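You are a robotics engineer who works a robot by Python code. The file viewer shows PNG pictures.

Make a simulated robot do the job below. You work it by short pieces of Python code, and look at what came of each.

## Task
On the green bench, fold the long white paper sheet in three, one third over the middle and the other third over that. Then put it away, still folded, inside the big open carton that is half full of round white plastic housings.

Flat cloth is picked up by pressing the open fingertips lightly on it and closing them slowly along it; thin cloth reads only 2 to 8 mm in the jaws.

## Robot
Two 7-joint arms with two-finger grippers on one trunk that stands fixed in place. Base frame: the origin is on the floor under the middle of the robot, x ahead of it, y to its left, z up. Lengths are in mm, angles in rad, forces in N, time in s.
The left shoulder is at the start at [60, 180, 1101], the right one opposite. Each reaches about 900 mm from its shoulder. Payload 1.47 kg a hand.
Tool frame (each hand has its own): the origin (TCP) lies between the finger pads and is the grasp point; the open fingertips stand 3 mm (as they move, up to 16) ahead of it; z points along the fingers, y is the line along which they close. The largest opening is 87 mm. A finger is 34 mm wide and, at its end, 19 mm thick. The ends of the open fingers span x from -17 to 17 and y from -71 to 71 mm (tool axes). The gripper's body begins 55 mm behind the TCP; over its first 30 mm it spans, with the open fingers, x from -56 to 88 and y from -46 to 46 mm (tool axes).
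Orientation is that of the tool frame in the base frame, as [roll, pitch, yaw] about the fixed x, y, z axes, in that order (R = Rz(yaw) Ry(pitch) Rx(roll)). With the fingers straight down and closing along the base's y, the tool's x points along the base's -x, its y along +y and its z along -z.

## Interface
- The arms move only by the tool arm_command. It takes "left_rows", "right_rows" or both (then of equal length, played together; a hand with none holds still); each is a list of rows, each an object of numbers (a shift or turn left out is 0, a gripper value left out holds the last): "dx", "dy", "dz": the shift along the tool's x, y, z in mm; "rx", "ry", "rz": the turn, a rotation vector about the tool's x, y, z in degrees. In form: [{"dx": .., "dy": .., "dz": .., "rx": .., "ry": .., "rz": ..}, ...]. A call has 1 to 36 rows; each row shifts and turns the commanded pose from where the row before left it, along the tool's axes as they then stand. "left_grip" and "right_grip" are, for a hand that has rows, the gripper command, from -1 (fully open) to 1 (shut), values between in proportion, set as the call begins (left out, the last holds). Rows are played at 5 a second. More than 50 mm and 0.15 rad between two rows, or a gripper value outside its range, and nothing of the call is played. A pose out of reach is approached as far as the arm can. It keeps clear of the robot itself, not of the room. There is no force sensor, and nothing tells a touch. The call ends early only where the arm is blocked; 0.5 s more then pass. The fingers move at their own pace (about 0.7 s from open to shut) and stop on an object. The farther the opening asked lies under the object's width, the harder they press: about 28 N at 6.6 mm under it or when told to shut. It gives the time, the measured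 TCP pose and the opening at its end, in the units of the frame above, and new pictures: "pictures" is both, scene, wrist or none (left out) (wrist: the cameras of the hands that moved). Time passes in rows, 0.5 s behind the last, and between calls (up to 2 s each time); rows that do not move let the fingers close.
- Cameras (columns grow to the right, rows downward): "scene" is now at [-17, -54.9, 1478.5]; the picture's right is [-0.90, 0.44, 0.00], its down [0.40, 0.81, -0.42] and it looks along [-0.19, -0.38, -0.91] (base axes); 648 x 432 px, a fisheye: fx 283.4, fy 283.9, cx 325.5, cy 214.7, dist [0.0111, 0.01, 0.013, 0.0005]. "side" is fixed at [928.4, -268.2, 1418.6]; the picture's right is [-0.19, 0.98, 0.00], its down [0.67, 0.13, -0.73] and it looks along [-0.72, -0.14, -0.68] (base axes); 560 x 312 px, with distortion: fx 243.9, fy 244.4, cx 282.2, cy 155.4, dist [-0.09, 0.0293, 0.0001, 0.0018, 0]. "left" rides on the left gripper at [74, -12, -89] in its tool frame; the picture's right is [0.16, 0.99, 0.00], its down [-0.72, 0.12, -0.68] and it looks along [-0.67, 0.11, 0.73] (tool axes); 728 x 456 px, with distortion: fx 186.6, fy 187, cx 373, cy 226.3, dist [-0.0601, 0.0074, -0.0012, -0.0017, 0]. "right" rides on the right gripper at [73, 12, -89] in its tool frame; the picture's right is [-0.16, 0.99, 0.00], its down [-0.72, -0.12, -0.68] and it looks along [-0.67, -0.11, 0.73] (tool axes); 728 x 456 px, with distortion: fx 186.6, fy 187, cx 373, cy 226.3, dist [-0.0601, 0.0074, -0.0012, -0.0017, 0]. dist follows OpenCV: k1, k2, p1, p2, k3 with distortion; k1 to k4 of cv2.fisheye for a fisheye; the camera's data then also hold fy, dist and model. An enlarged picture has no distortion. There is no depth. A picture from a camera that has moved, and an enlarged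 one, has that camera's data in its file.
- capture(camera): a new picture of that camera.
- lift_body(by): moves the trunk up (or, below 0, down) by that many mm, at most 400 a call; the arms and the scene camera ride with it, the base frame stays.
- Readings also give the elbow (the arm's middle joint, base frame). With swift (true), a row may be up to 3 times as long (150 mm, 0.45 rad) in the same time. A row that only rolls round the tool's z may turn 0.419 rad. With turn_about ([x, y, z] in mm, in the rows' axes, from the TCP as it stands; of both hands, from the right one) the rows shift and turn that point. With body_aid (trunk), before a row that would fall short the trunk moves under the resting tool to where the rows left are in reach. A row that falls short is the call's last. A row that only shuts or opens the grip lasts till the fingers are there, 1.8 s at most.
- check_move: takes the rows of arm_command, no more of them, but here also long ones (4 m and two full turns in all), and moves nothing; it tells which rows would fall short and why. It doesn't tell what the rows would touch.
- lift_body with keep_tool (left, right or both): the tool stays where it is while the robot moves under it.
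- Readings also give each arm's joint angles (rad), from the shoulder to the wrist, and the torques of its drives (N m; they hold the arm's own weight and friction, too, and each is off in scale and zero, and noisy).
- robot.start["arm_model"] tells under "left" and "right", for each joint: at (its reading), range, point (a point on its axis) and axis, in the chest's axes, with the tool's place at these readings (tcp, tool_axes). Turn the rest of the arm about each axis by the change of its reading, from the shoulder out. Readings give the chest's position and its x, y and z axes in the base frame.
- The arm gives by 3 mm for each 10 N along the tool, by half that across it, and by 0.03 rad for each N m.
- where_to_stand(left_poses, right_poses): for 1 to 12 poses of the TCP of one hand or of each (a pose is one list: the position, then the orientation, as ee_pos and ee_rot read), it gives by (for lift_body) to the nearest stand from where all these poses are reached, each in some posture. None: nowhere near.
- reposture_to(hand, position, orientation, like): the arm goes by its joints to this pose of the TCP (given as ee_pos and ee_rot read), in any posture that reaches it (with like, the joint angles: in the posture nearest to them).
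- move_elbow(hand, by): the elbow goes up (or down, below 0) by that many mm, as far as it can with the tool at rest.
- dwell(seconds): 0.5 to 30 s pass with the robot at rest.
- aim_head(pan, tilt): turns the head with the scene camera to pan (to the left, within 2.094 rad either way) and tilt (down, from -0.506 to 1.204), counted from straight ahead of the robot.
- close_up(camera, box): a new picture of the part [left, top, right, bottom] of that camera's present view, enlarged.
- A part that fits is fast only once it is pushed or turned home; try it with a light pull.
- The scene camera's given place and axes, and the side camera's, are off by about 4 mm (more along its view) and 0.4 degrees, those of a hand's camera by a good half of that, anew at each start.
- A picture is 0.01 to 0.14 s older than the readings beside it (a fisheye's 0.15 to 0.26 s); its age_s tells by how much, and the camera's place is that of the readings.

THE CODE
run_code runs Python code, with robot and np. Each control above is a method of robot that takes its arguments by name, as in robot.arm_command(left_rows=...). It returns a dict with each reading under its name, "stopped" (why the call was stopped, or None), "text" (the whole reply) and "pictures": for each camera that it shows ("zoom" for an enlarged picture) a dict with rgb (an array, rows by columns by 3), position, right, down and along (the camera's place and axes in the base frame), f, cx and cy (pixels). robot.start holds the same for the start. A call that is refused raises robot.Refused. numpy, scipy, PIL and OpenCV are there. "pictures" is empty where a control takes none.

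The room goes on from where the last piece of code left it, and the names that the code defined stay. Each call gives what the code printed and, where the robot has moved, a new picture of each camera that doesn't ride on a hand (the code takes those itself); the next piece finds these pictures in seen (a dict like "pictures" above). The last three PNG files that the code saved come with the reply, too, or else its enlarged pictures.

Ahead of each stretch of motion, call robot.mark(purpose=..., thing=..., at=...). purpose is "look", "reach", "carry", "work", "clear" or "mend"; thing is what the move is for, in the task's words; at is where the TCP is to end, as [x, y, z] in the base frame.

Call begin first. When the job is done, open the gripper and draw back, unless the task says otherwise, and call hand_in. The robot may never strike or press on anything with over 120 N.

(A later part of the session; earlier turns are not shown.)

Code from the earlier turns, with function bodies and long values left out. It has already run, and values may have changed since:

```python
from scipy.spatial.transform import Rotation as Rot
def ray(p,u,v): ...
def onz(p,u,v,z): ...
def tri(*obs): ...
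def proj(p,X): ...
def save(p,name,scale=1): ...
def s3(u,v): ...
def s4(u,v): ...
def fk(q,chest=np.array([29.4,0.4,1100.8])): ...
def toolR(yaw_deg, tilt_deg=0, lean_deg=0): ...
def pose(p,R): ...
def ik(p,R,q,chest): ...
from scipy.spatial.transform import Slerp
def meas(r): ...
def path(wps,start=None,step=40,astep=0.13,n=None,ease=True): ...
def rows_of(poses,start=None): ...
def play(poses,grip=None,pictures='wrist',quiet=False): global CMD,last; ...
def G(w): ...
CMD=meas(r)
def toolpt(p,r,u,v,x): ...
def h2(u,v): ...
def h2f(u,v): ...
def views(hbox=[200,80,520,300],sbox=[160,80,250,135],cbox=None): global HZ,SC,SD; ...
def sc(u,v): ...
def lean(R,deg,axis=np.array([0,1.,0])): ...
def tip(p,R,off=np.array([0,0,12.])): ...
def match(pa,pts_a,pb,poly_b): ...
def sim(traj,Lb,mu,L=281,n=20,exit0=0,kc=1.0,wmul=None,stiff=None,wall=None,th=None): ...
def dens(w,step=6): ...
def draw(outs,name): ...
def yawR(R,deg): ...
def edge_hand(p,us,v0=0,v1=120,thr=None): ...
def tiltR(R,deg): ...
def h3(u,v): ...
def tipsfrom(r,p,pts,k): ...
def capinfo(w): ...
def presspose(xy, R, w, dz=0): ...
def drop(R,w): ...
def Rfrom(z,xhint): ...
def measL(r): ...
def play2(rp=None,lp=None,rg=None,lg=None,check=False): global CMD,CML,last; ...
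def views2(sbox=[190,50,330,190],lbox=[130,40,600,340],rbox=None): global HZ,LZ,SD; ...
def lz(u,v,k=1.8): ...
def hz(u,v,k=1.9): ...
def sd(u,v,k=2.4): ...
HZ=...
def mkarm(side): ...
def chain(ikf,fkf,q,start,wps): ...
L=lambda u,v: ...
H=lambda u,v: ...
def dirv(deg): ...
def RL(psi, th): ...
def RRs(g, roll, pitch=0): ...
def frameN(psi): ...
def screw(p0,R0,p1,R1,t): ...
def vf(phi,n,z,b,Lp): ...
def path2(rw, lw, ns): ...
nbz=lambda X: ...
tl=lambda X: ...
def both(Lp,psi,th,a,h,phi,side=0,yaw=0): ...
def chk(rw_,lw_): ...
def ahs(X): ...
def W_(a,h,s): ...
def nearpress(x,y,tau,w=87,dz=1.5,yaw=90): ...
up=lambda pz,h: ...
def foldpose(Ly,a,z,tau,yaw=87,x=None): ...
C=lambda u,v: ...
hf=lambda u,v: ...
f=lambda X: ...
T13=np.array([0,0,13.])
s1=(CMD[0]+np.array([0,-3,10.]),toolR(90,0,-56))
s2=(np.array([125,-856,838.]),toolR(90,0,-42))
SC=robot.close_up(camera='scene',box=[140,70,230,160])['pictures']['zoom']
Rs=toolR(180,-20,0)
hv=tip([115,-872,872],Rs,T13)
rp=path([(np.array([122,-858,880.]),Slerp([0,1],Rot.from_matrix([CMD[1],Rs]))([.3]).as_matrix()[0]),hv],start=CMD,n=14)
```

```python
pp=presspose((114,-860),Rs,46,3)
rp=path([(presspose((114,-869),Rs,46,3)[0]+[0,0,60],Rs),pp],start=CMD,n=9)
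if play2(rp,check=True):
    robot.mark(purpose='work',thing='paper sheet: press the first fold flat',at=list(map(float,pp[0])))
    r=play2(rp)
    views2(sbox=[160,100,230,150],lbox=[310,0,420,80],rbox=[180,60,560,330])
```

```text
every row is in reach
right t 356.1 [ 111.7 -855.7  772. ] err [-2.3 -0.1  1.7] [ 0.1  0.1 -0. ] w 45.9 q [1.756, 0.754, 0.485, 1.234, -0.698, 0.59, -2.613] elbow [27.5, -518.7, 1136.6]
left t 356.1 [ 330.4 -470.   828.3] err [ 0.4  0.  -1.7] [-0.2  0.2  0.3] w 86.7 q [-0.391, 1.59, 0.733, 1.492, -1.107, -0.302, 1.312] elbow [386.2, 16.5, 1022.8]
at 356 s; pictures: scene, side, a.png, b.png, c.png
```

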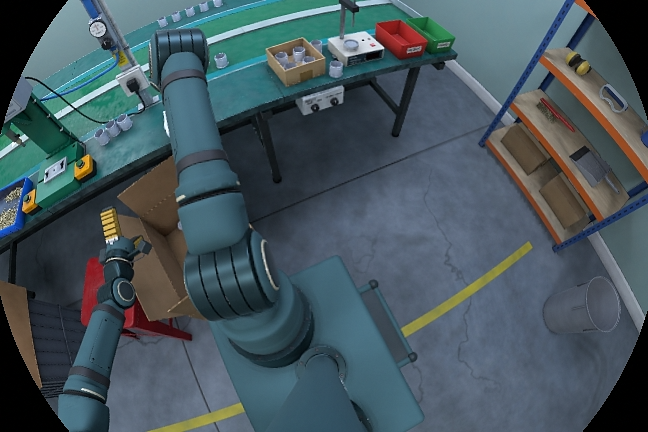

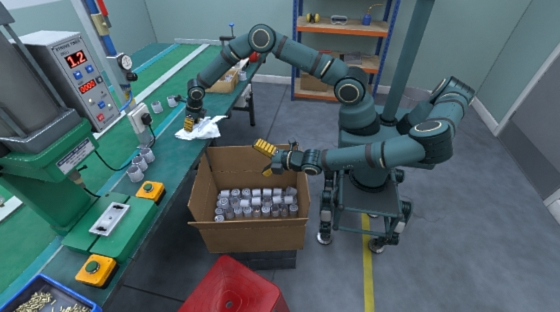

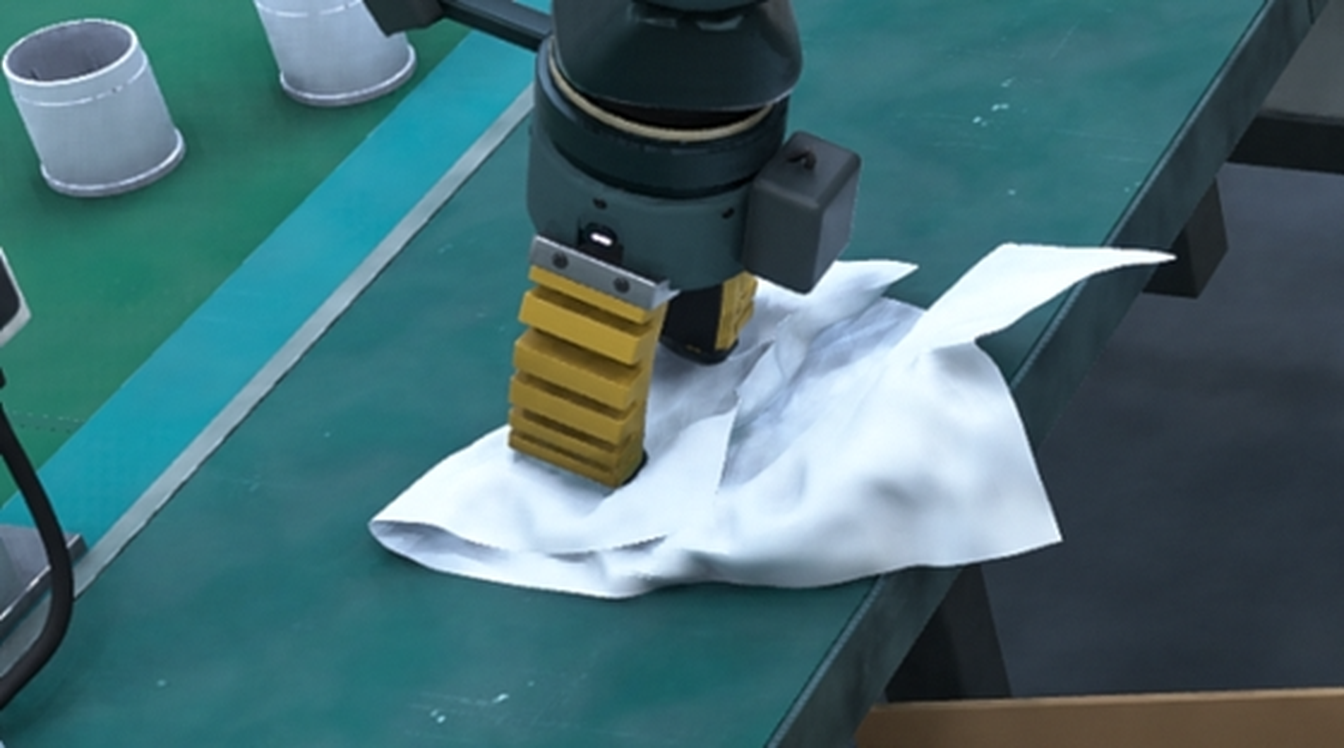

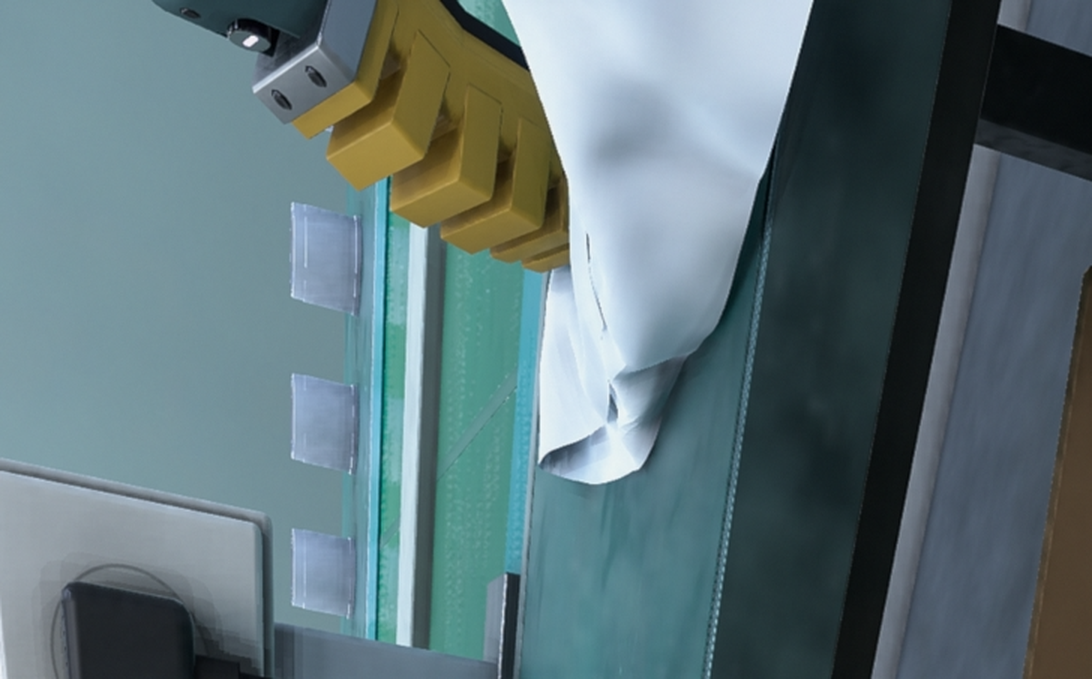

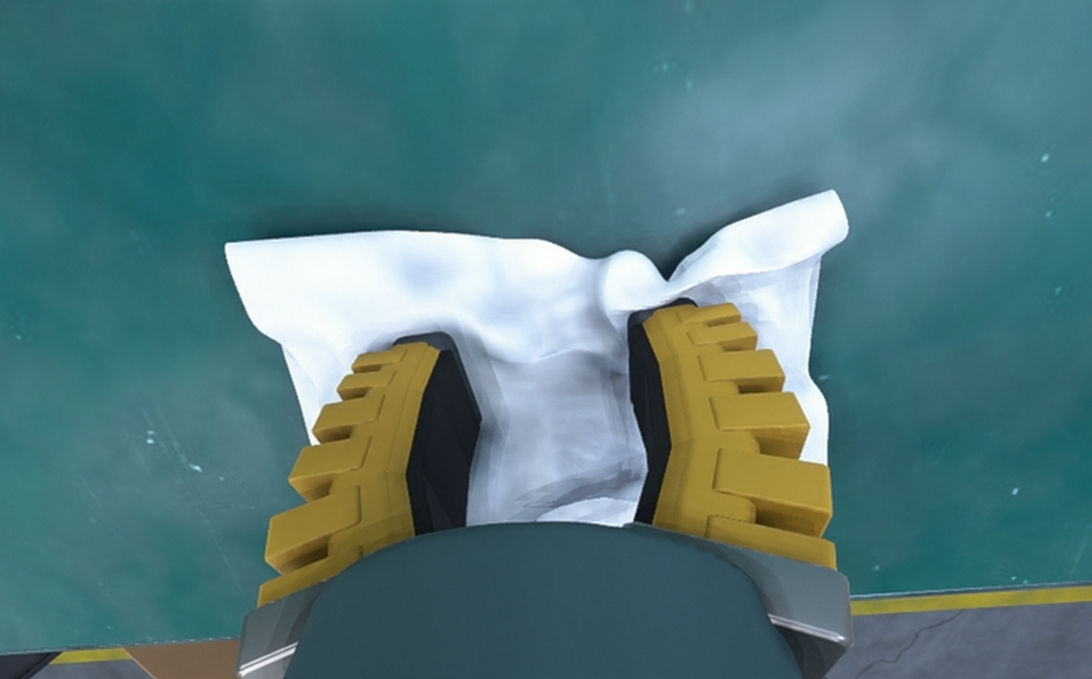

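```python
def pressseq(xy,R,w,dz=2,lift=28,n=None,pre=None):
    pp=presspose(xy,R,w,dz);top=max(CMD[0][2],0)
    a=(np.array([CMD[0][0],CMD[0][1],CMD[0][2]+lift]),CMD[1])
    r=play2(path([a],start=CMD,n=2,ease=False)) if False else None
    return pp
def hop(xy,R,w,dz=2,lift=28,nn=(2,3,3)):
    # rise, go over (fingers change on the way), come down
    pp=presspose(xy,R,w,dz);a=(CMD[0]+[0,0,lift],CMD[1]);b=(pp[0]+[0,0,lift],R)
    r=play2(path([a],start=CMD,n=nn[0],ease=False))
    r=play2(path([b],start=CMD,n=nn[1],ease=False)+path([pp],start=b,n=nn[2]+1),rg=G(w) if w<86 else -1)
    return r
r=hop((117,-901),Rs,87,2.5)
views2(sbox=[160,100,230,150],lbox=[310,0,420,80],rbox=[180,60,560,330])
```

```text
right t 356.9 [ 111.6 -854.3  799.2] err [-2.4  1.3  0.9] [0.2 0.  0. ] w 45.9 q [1.773, 0.709, 0.51, 1.241, -0.67, 0.628, -2.637] elbow [27.0, -509.6, 1149.4]
left t 356.9 [ 330.6 -470.3  828.2] err [ 0.6 -0.3 -1.8] [-0.1  0.1  0.2] w 86.7 q [-0.391, 1.59, 0.733, 1.492, -1.108, -0.302, 1.312] elbow [387.9, 15.8, 1020.9]
right t 358.9 [ 115.9 -897.4  761.2] err [-1.1 -0.8  1.8] [0.5 0.4 0.1] w 87.3 q [1.702, 0.902, 0.506, 0.942, -0.674, 0.728, -2.719] elbow [39.4, -534.3, 1083.1]
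left t 358.9 [ 330.4 -470.2  828.2] err [ 0.4 -0.2 -1.8] [-0.1  0.1  0.2] w 86.7 q [-0.391, 1.59, 0.733, 1.492, -1.107, -0.302, 1.311] elbow [386.6, 13.1, 1024.0]
at 360 s; pictures: scene, side, a.png, b.png, c.png
```

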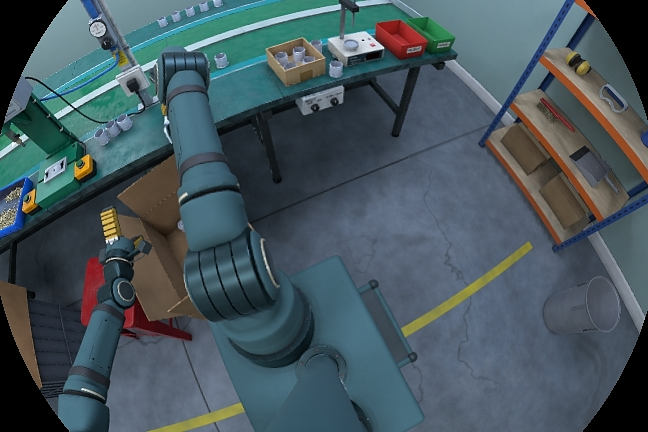

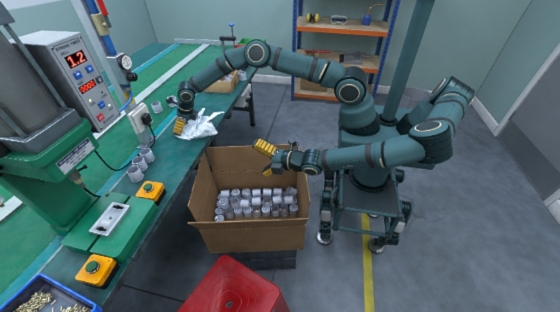

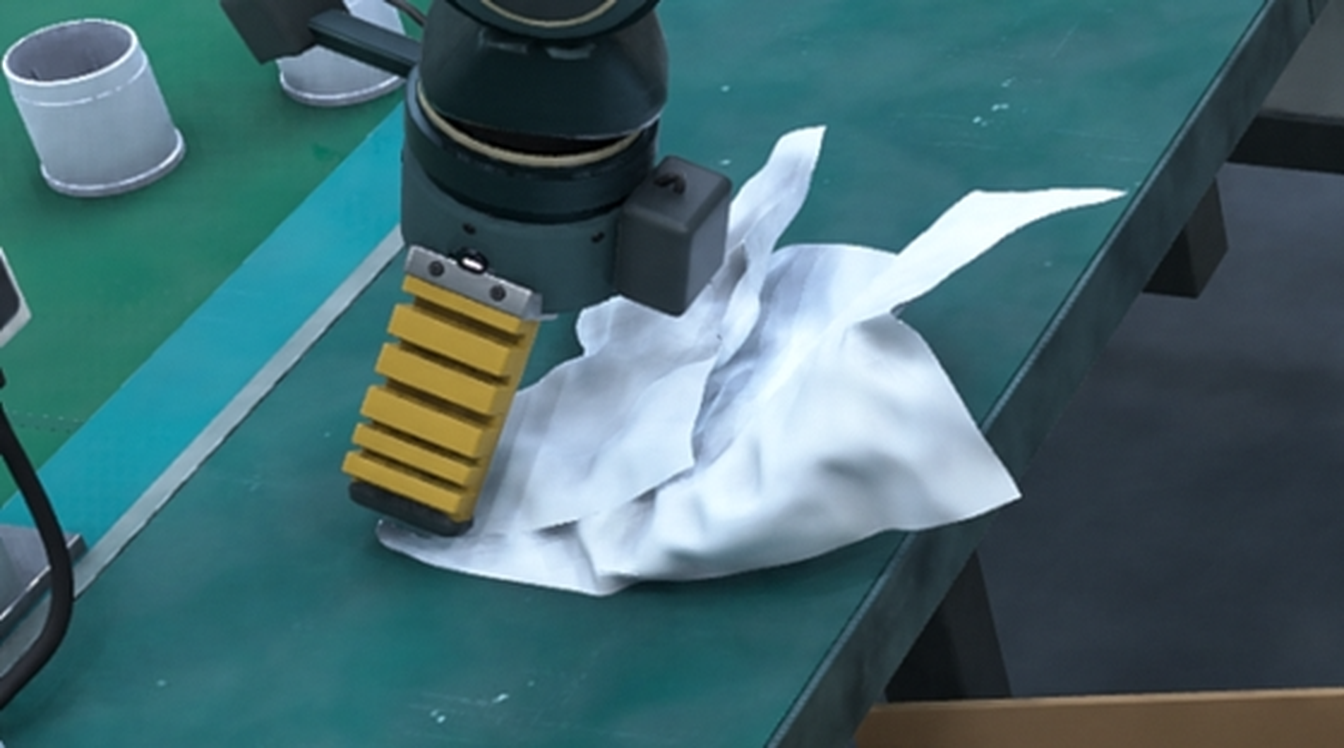

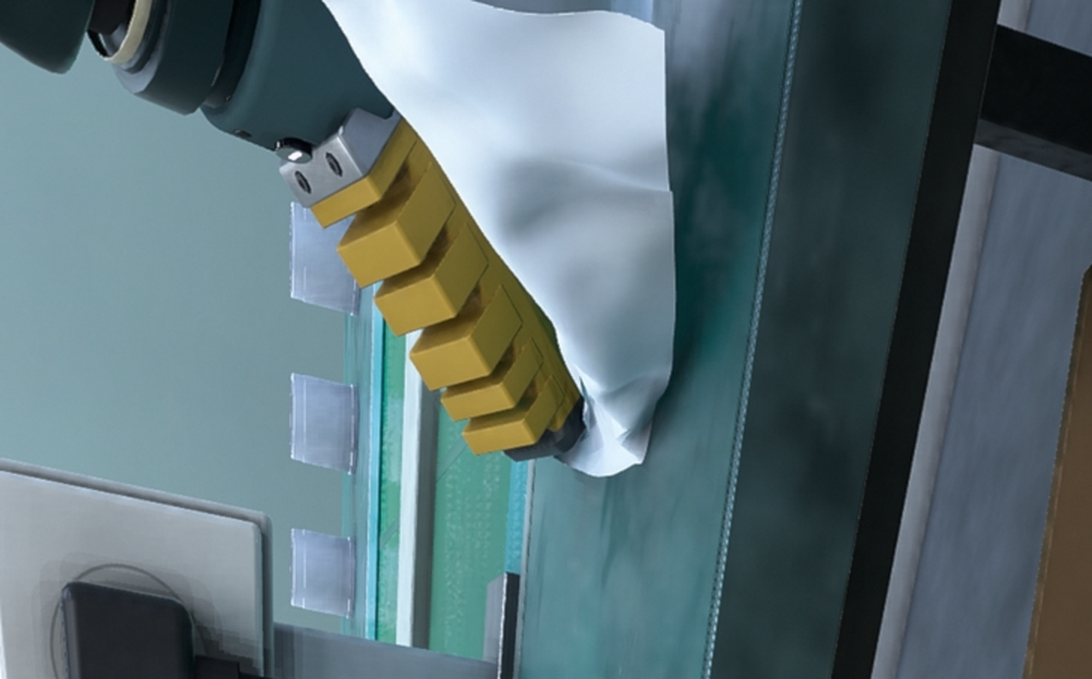

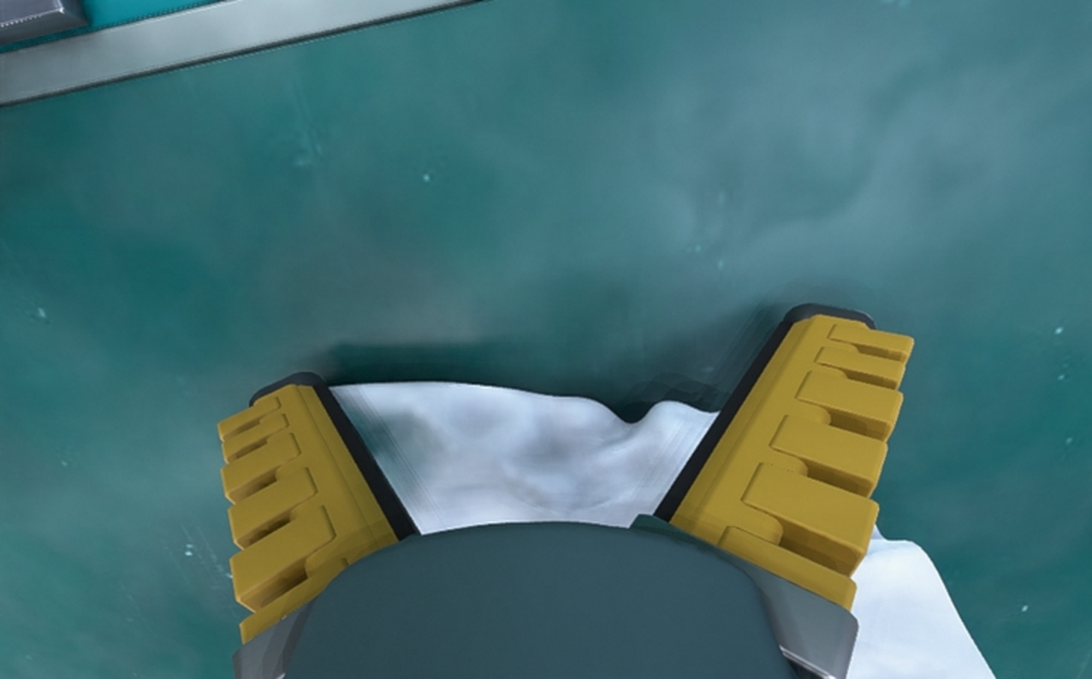

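```python
pp=presspose((113,-872),Rs,87,2.5)
rp=path([(CMD[0]+[0,0,40],Rs),(pp[0]+[0,-6,44],Rs)],start=CMD,n=5)
r=play2(rp)
views2(sbox=[160,100,230,150],lbox=[310,0,420,80],rbox=[180,60,560,330])
```

```text
right t 361.1 [ 110.8 -871.7  803. ] err [-2.2  1.9 -0.4] [0.3 0.1 0.1] w 86.8 q [1.758, 0.749, 0.515, 1.141, -0.649, 0.686, -2.683] elbow [29.4, -516.4, 1137.2]
left t 361.1 [ 330.5 -470.3  828.1] err [ 0.5 -0.3 -1.9] [-0.1  0.1  0.2] w 86.7 q [-0.391, 1.59, 0.733, 1.492, -1.108, -0.302, 1.312] elbow [385.4, 15.3, 1022.5]
at 361 s; pictures: scene, side, a.png, b.png, c.png
```

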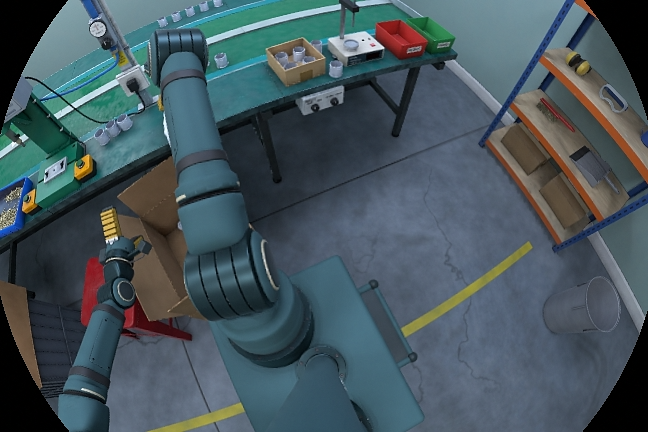

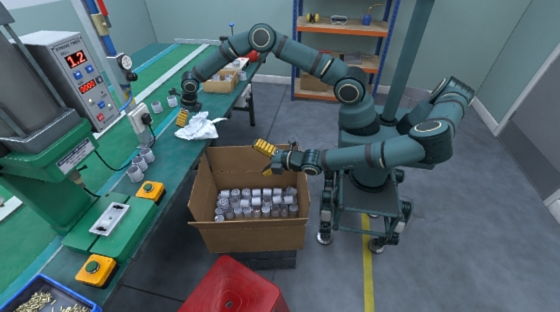

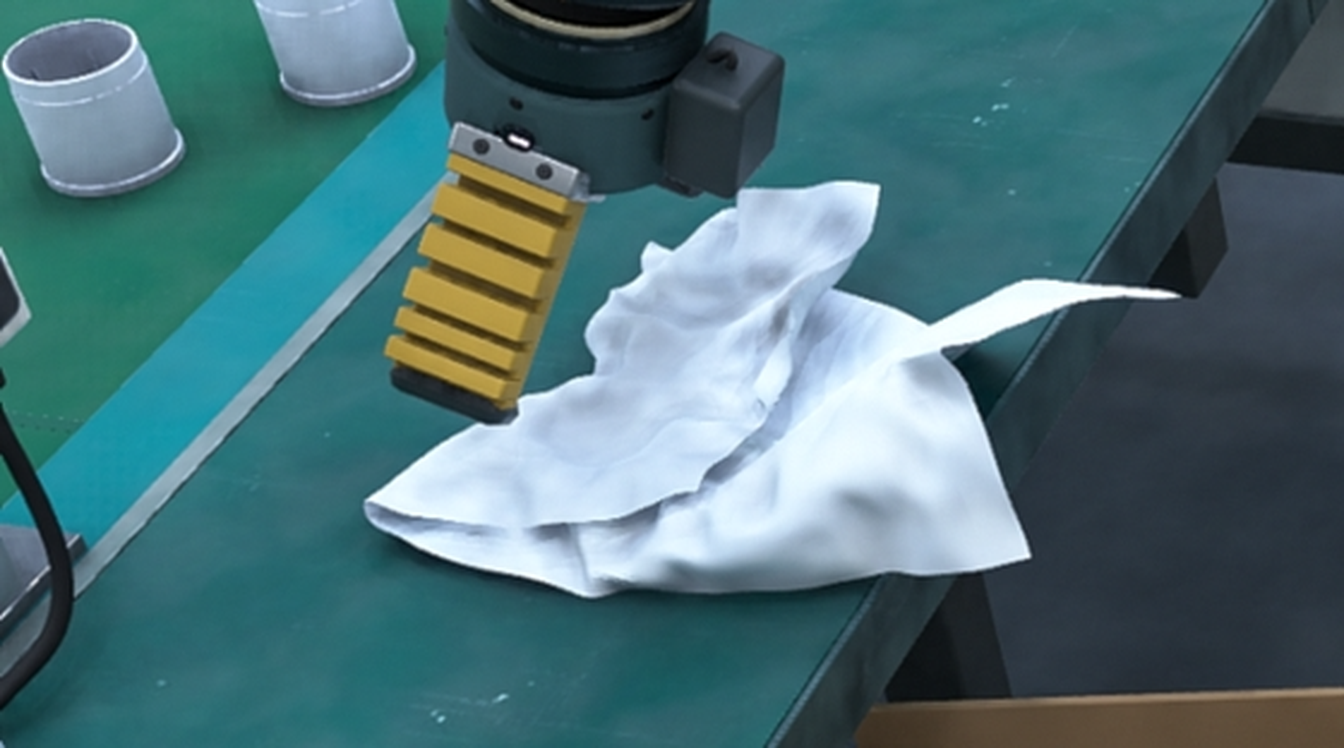

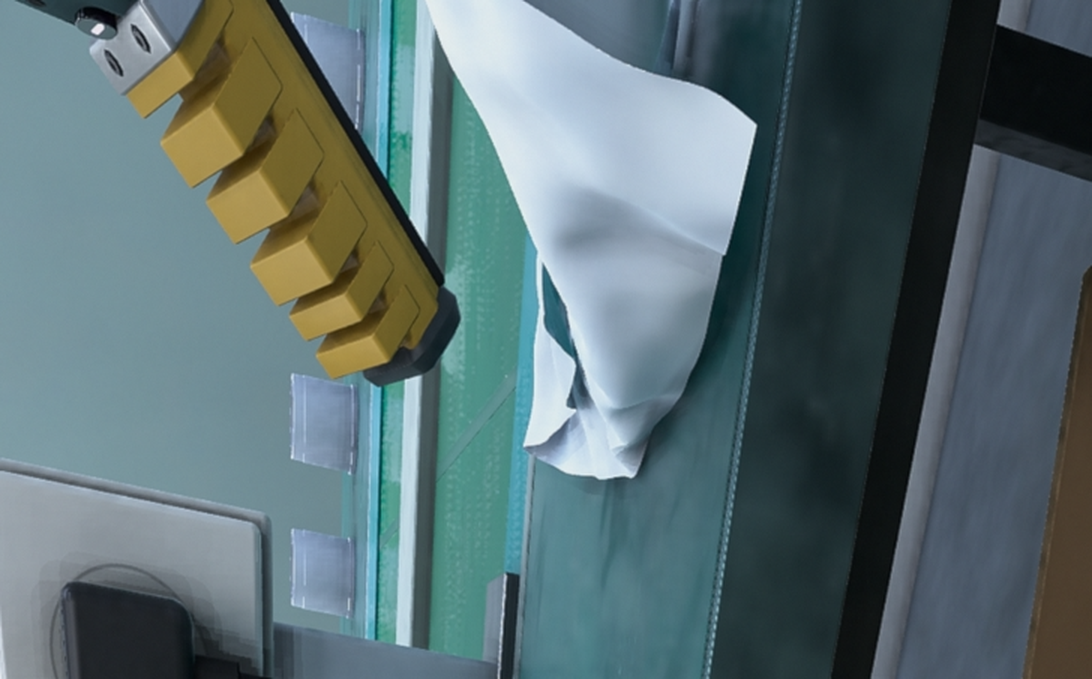

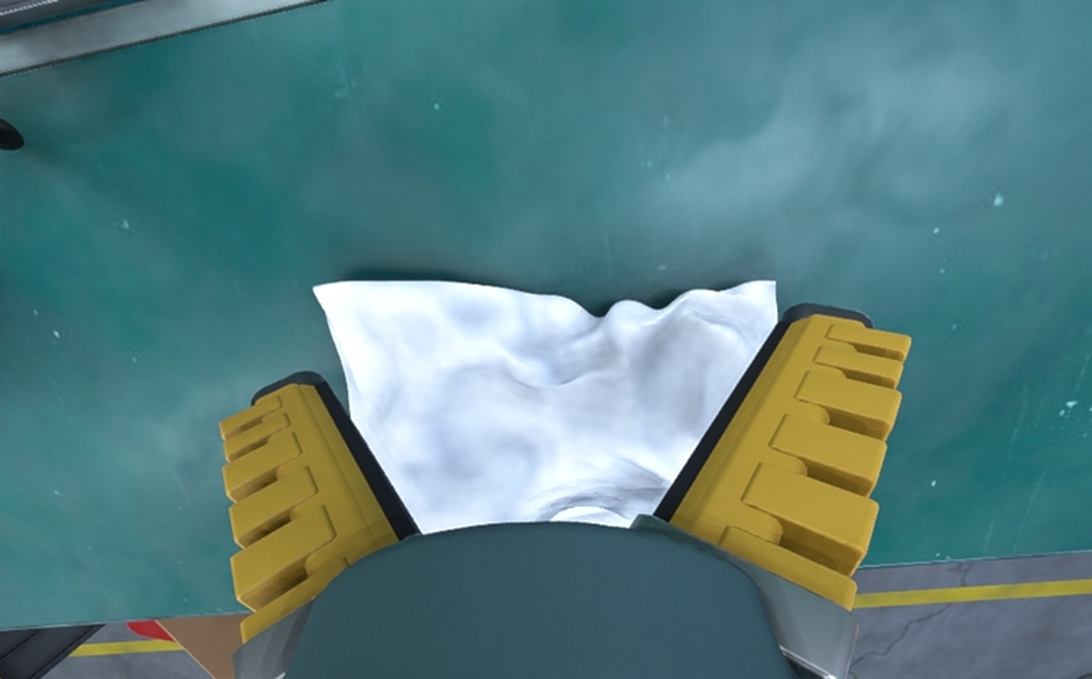

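```python
for nm,obs in [('front crease',[sd(364,502),H(312,289),L(527,448)]),('back crease',[sd(648,243),H(776,281)]),('NF',[sd(700,488),L(567,405)]),('A1',[sd(1030,557),L(755,124)]),('end mid',[sd(765,410),H(590,507)])]:
    X,e=tri(*obs);print(nm,f(X),e)
print('NB',[f(onz(*sd(878,184),z)) for z in (780,795,810)])
print('A2',[f(onz(*sd(1181,296),z)) for z in (760,775,790)])
print('A ridge end',[f(onz(*sd(942,352),z)) for z in (790,805,820)])
print('crease',[f(onz(*H(u,v),760)) for u,v in [(312,289),(420,280),(520,293),(600,316),(625,300),(690,290),(776,281)]])
```

```text
front crease [185, -905, 769] [3.5, 2.2, 2.7]
back crease [35, -887, 762] [0.7, 0.7]
NF [191, -787, 786] [4.9, 4.9]
A1 [175, -694, 771] [2.2, 2.2]
end mid [108, -809, 760] [3.5, 3.5]
NB [[12, -811, 780], [33, -798, 795], [55, -786, 810]]
A2 [[27, -703, 760], [48, -694, 775], [68, -684, 790]]
A ridge end [[111, -745, 790], [130, -733, 805], [150, -722, 820]]
crease [[191, -907, 760], [153, -904, 760], [119, -895, 760], [93, -884, 760], [84, -888, 760], [62, -888, 760], [35, -887, 760]]
at 361 s; pictures: none, as the robot has not moved
```

```python
robot.mark(purpose='work',thing='paper sheet: press the flap and the second fold line flat',at=[110,-820,765])
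pp=presspose((110,-832),Rs,87,2.5)
r=play2(path([(pp[0]+[0,-4,40],Rs),pp],start=CMD,n=7))
r=hop((110,-818),Rs,34,2.5,lift=30)
r=hop((116,-778),Rs,24,2,lift=48,nn=(3,3,4))
views2(sbox=[160,100,230,150],lbox=[310,0,420,80],rbox=[180,60,560,330])
```

```text
right t 362.8 [ 109.  -827.8  757.9] err [-1.  -0.2 -1.5] [ 0.3 -0.   0.1] w 87.2 q [1.754, 0.705, 0.435, 1.374, -0.703, 0.49, -2.562] elbow [27.3, -512.3, 1150.7]
left t 362.8 [ 330.6 -470.2  828.3] err [ 0.6 -0.2 -1.7] [-0.1  0.1  0.2] w 86.7 q [-0.391, 1.59, 0.733, 1.492, -1.107, -0.302, 1.311] elbow [383.5, 17.2, 1023.8]
right t 363.6 [ 109.  -827.8  789.2] err [-1.  -0.2 -0.2] [0.3 0.  0.1] w 86.7 q [1.777, 0.653, 0.468, 1.384, -0.674, 0.536, -2.592] elbow [26.1, -503.3, 1169.0]
left t 363.6 [ 330.5 -470.3  828.1] err [ 0.5 -0.3 -1.9] [-0.1  0.1  0.2] w 86.7 q [-0.391, 1.59, 0.733, 1.492, -1.108, -0.302, 1.312] elbow [389.3, 16.3, 1022.9]
right t 365.4 [ 106.8 -814.9  770.2] err [-3.2 -1.3  0.5] [0.3 0.  0.1] w 35.2 q [1.763, 0.648, 0.428, 1.454, -0.7, 0.464, -2.543] elbow [27.2, -501.7, 1170.0]
left t 365.4 [ 330.6 -470.3  828.1] err [ 0.6 -0.3 -1.9] [-0.1  0.1  0.2] w 86.7 q [-0.391, 1.59, 0.733, 1.492, -1.107, -0.302, 1.311] elbow [385.9, 13.5, 1026.0]
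right t 366.6 [ 108.2 -812.8  817.9] err [-1.8  0.8  0.2] [0.3 0.  0.1] w 35.2 q [1.808, 0.565, 0.487, 1.464, -0.644, 0.538, -2.597] elbow [23.6, -485.9, 1195.0]
left t 366.6 [ 330.5 -470.5  827.9] err [ 0.5 -0.5 -2.1] [-0.1  0.1  0.2] w 86.7 q [-0.391, 1.59, 0.733, 1.492, -1.107, -0.302, 1.311] elbow [386.2, 14.4, 1023.1]
right t 368.7 [ 113.8 -774.6  770. ] err [-2.2 -1.   0.6] [0.3 0.1 0.1] w 25.3 q [1.717, 0.56, 0.353, 1.63, -0.749, 0.363, -2.428] elbow [40.2, -487.6, 1195.0]
left t 368.7 [ 330.6 -470.4  828.1] err [ 0.6 -0.4 -1.9] [-0.1  0.1  0.2] w 86.7 q [-0.391, 1.59, 0.733, 1.492, -1.107, -0.302, 1.311] elbow [382.9, 19.5, 1022.8]
at 370 s; pictures: scene, side, a.png, b.png, c.png
```

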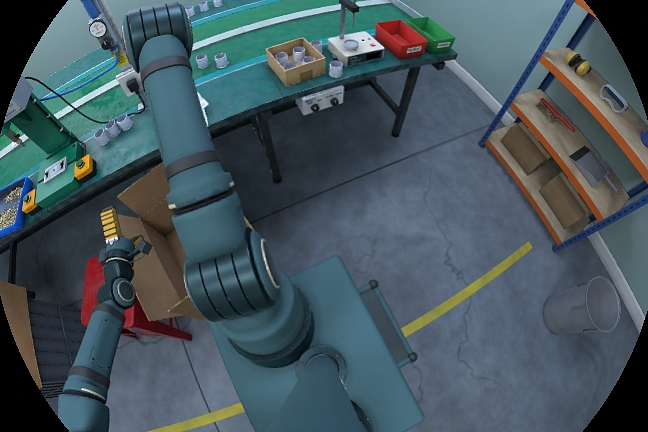

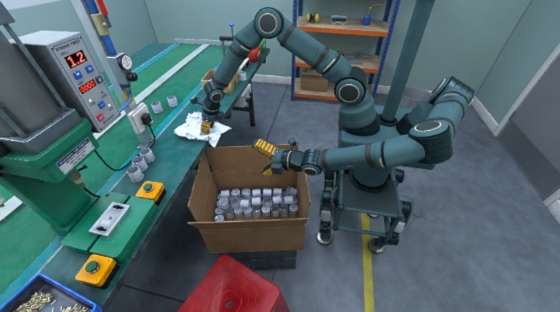

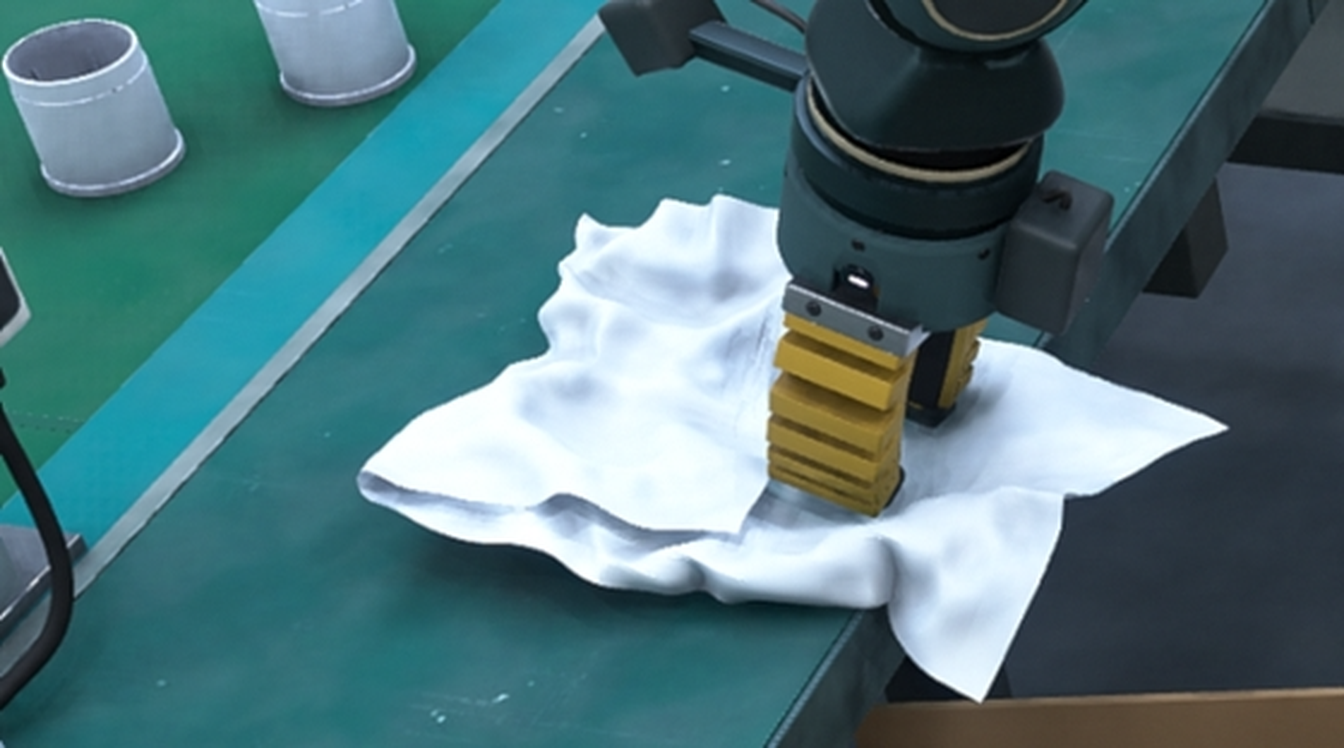

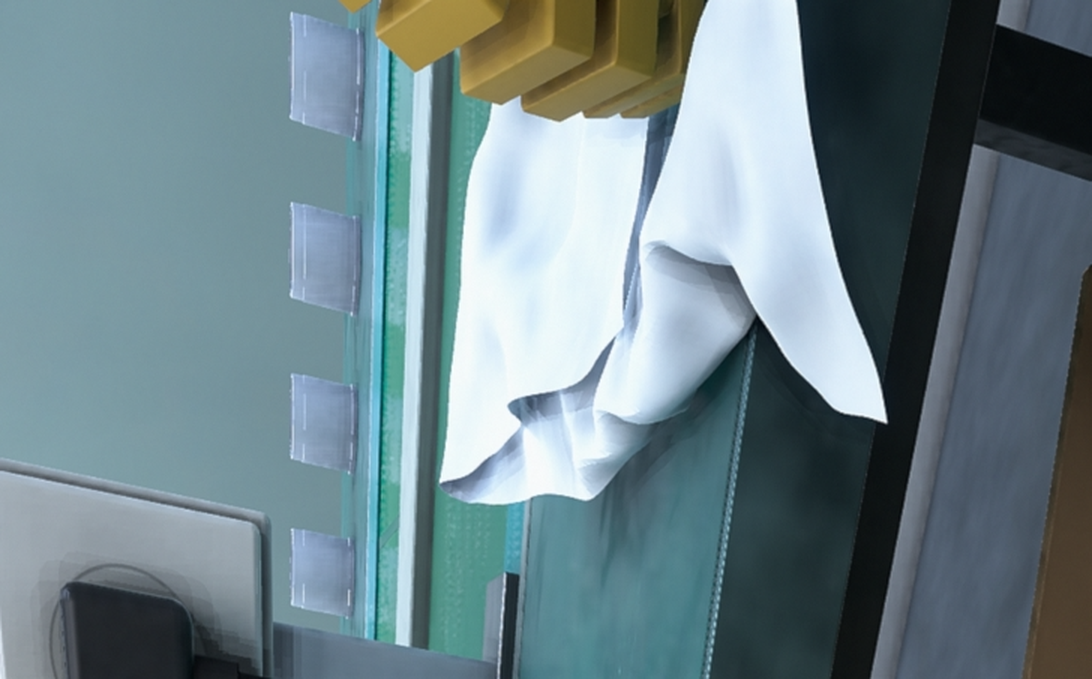

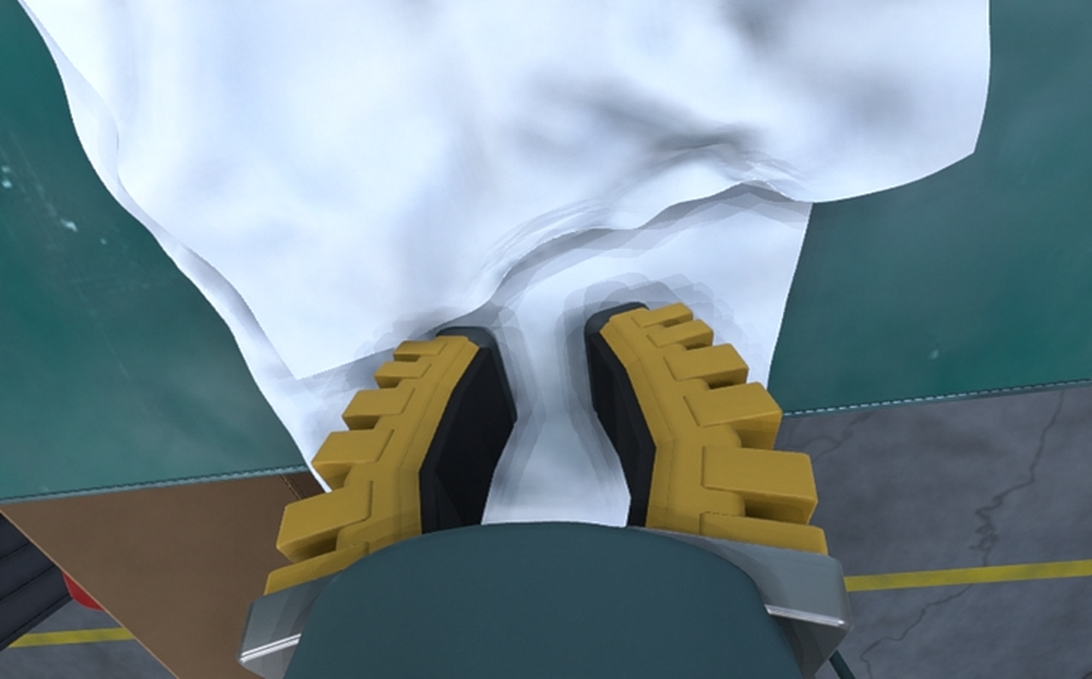

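```python
Ra=toolR(90,0,-58)
w1=(CMD[0]+[0,4,50],Rs);w2=(np.array([112,-700,850.]),Slerp([0,1],Rot.from_matrix([Rs,Ra]))([.55]).as_matrix()[0]);w3=(np.array([112,-645,822.]),Ra)
rp=path([w1],start=CMD,n=3,ease=False);rp2=path([w2,w3],start=w1,n=16)
if play2(rp+rp2,check=True):
    robot.mark(purpose='reach',thing='free end of the last third of the paper sheet',at=list(map(float,w3[0])))
    r=play2(rp);r=play2(rp2,rg=-1)
    views2(sbox=[160,100,240,155],lbox=[310,0,420,80],rbox=[120,0,620,330])
    SC=robot.close_up(camera='scene',box=[140,70,230,160])['pictures']['zoom'];save(SC,'b.png',1.5)
```

```text
every row is in reach
right t 371.0 [ 115.4 -771.2  819.7] err [-0.6 -1.6  0.3] [0.3 0.1 0.1] w 25.3 q [1.782, 0.466, 0.436, 1.655, -0.672, 0.436, -2.501] elbow [31.7, -468.4, 1223.2]
left t 371.0 [ 330.5 -470.5  827.9] err [ 0.5 -0.5 -2.1] [-0.1  0.1  0.2] w 86.7 q [-0.389, 1.59, 0.733, 1.492, -1.108, -0.302, 1.311] elbow [388.6, 15.9, 1023.7]
right t 374.9 [ 110.5 -646.1  823.6] err [-1.5 -1.1  1.6] [0.4 0.2 0.1] w 86.8 q [1.463, 0.33, 0.061, 2.426, 0.201, -0.979, -1.672] elbow [79.5, -436.9, 1261.4]
left t 374.9 [ 330.5 -470.3  828.2] err [ 0.5 -0.3 -1.8] [-0.1  0.1  0.2] w 86.7 q [-0.391, 1.59, 0.733, 1.492, -1.107, -0.302, 1.311] elbow [386.5, 15.2, 1023.6]
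at 375 s; pictures: scene, side, a.png, c.png, b.png
```

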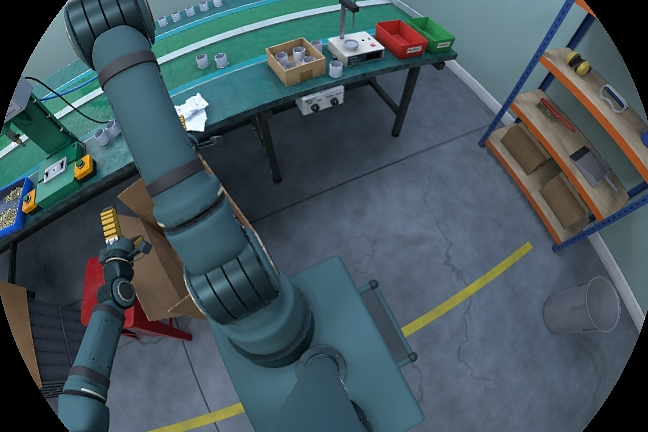

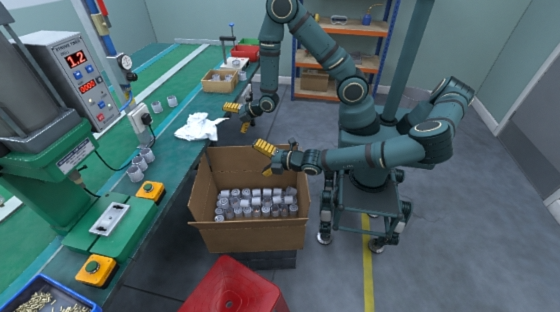

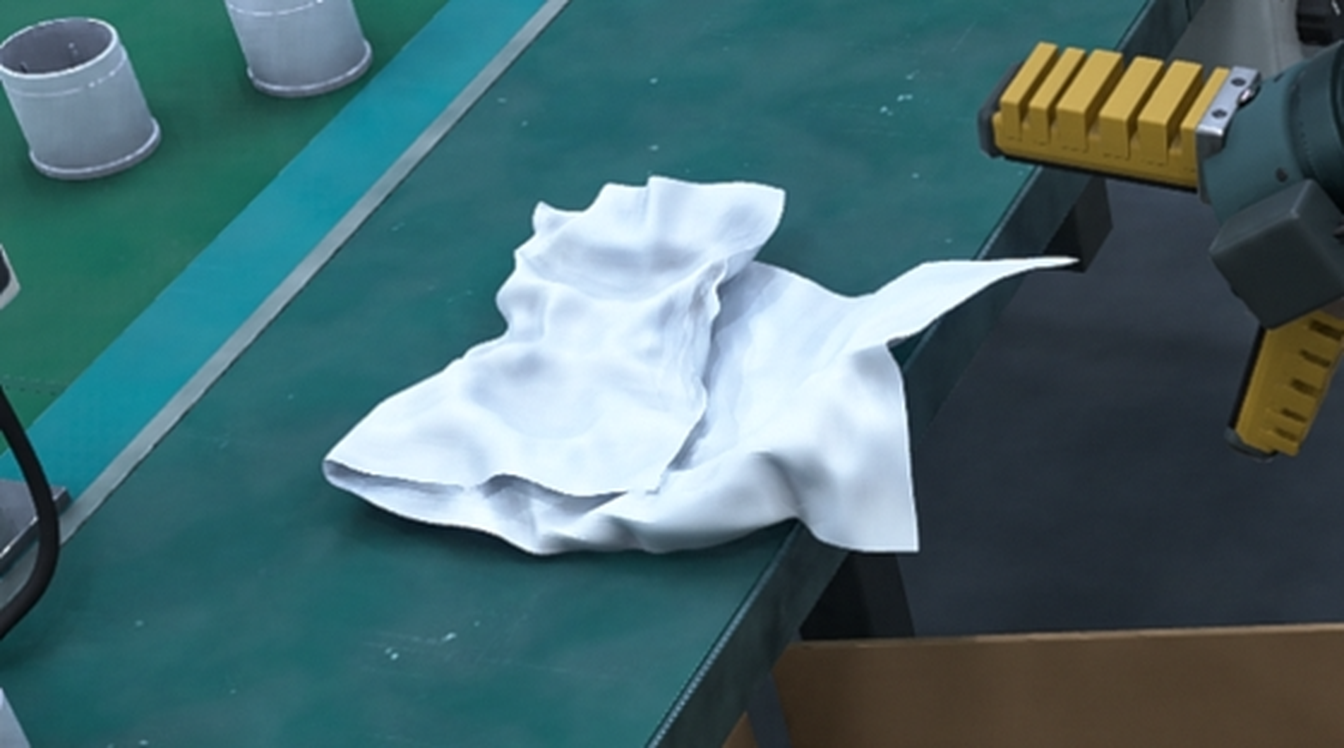

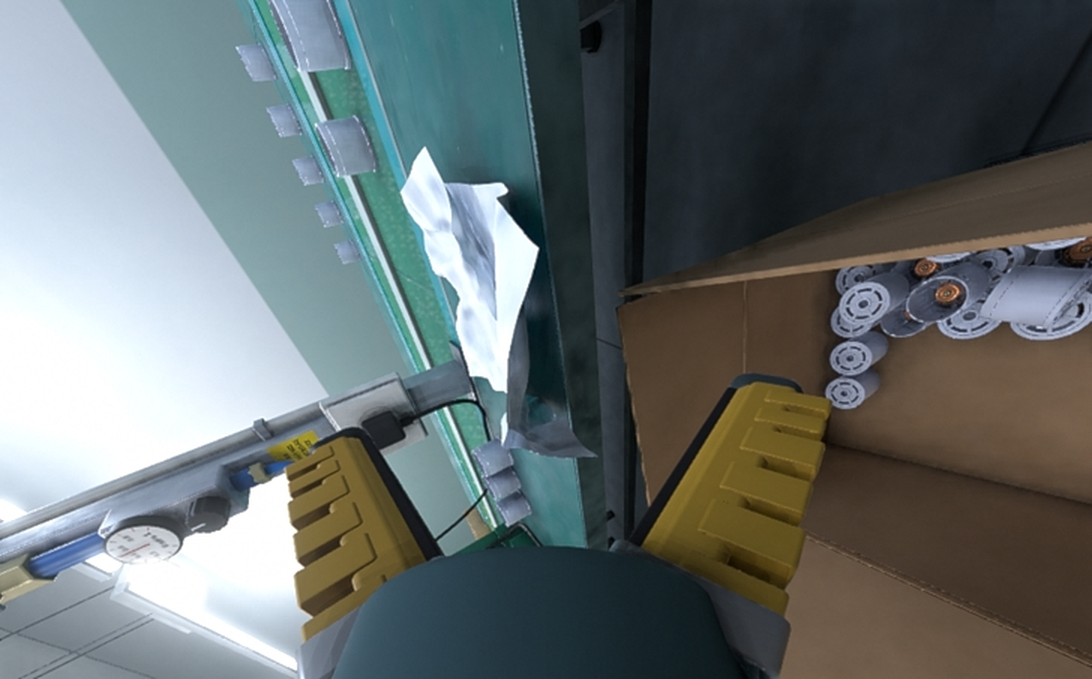

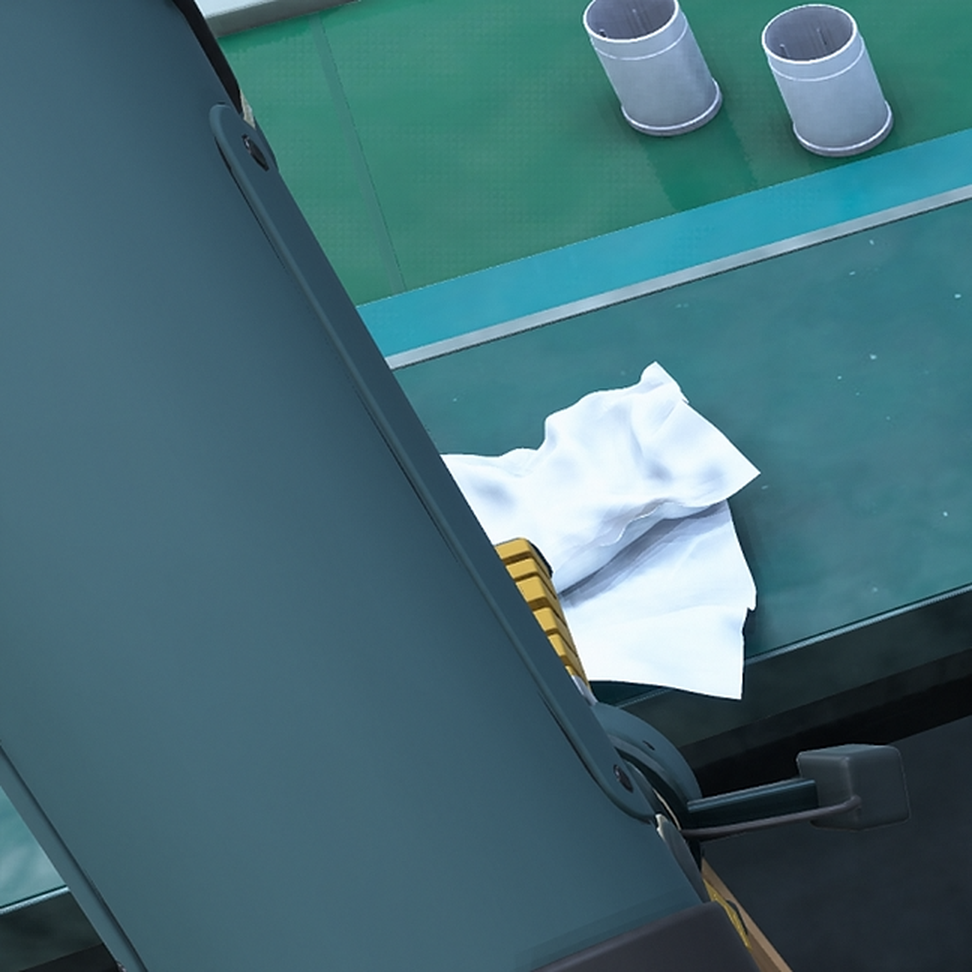

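```python
SD=robot.close_up(camera='side',box=[160,100,240,155])['pictures']['zoom'];save(SD,'a.png',2.4)
SC=robot.close_up(camera='scene',box=[140,70,230,160])['pictures']['zoom'];save(SC,'b.png',1.5)
HZ=robot.close_up(camera='right',box=[100,0,640,340])['pictures']['zoom'];save(HZ,'c.png',1.5)
print(SD['rgb'].shape,SC['rgb'].shape,HZ['rgb'].shape)
```

```text
(312, 560, 3) (648, 648, 3) (453, 728, 3)
at 375 s; pictures: a.png, b.png, c.png
```

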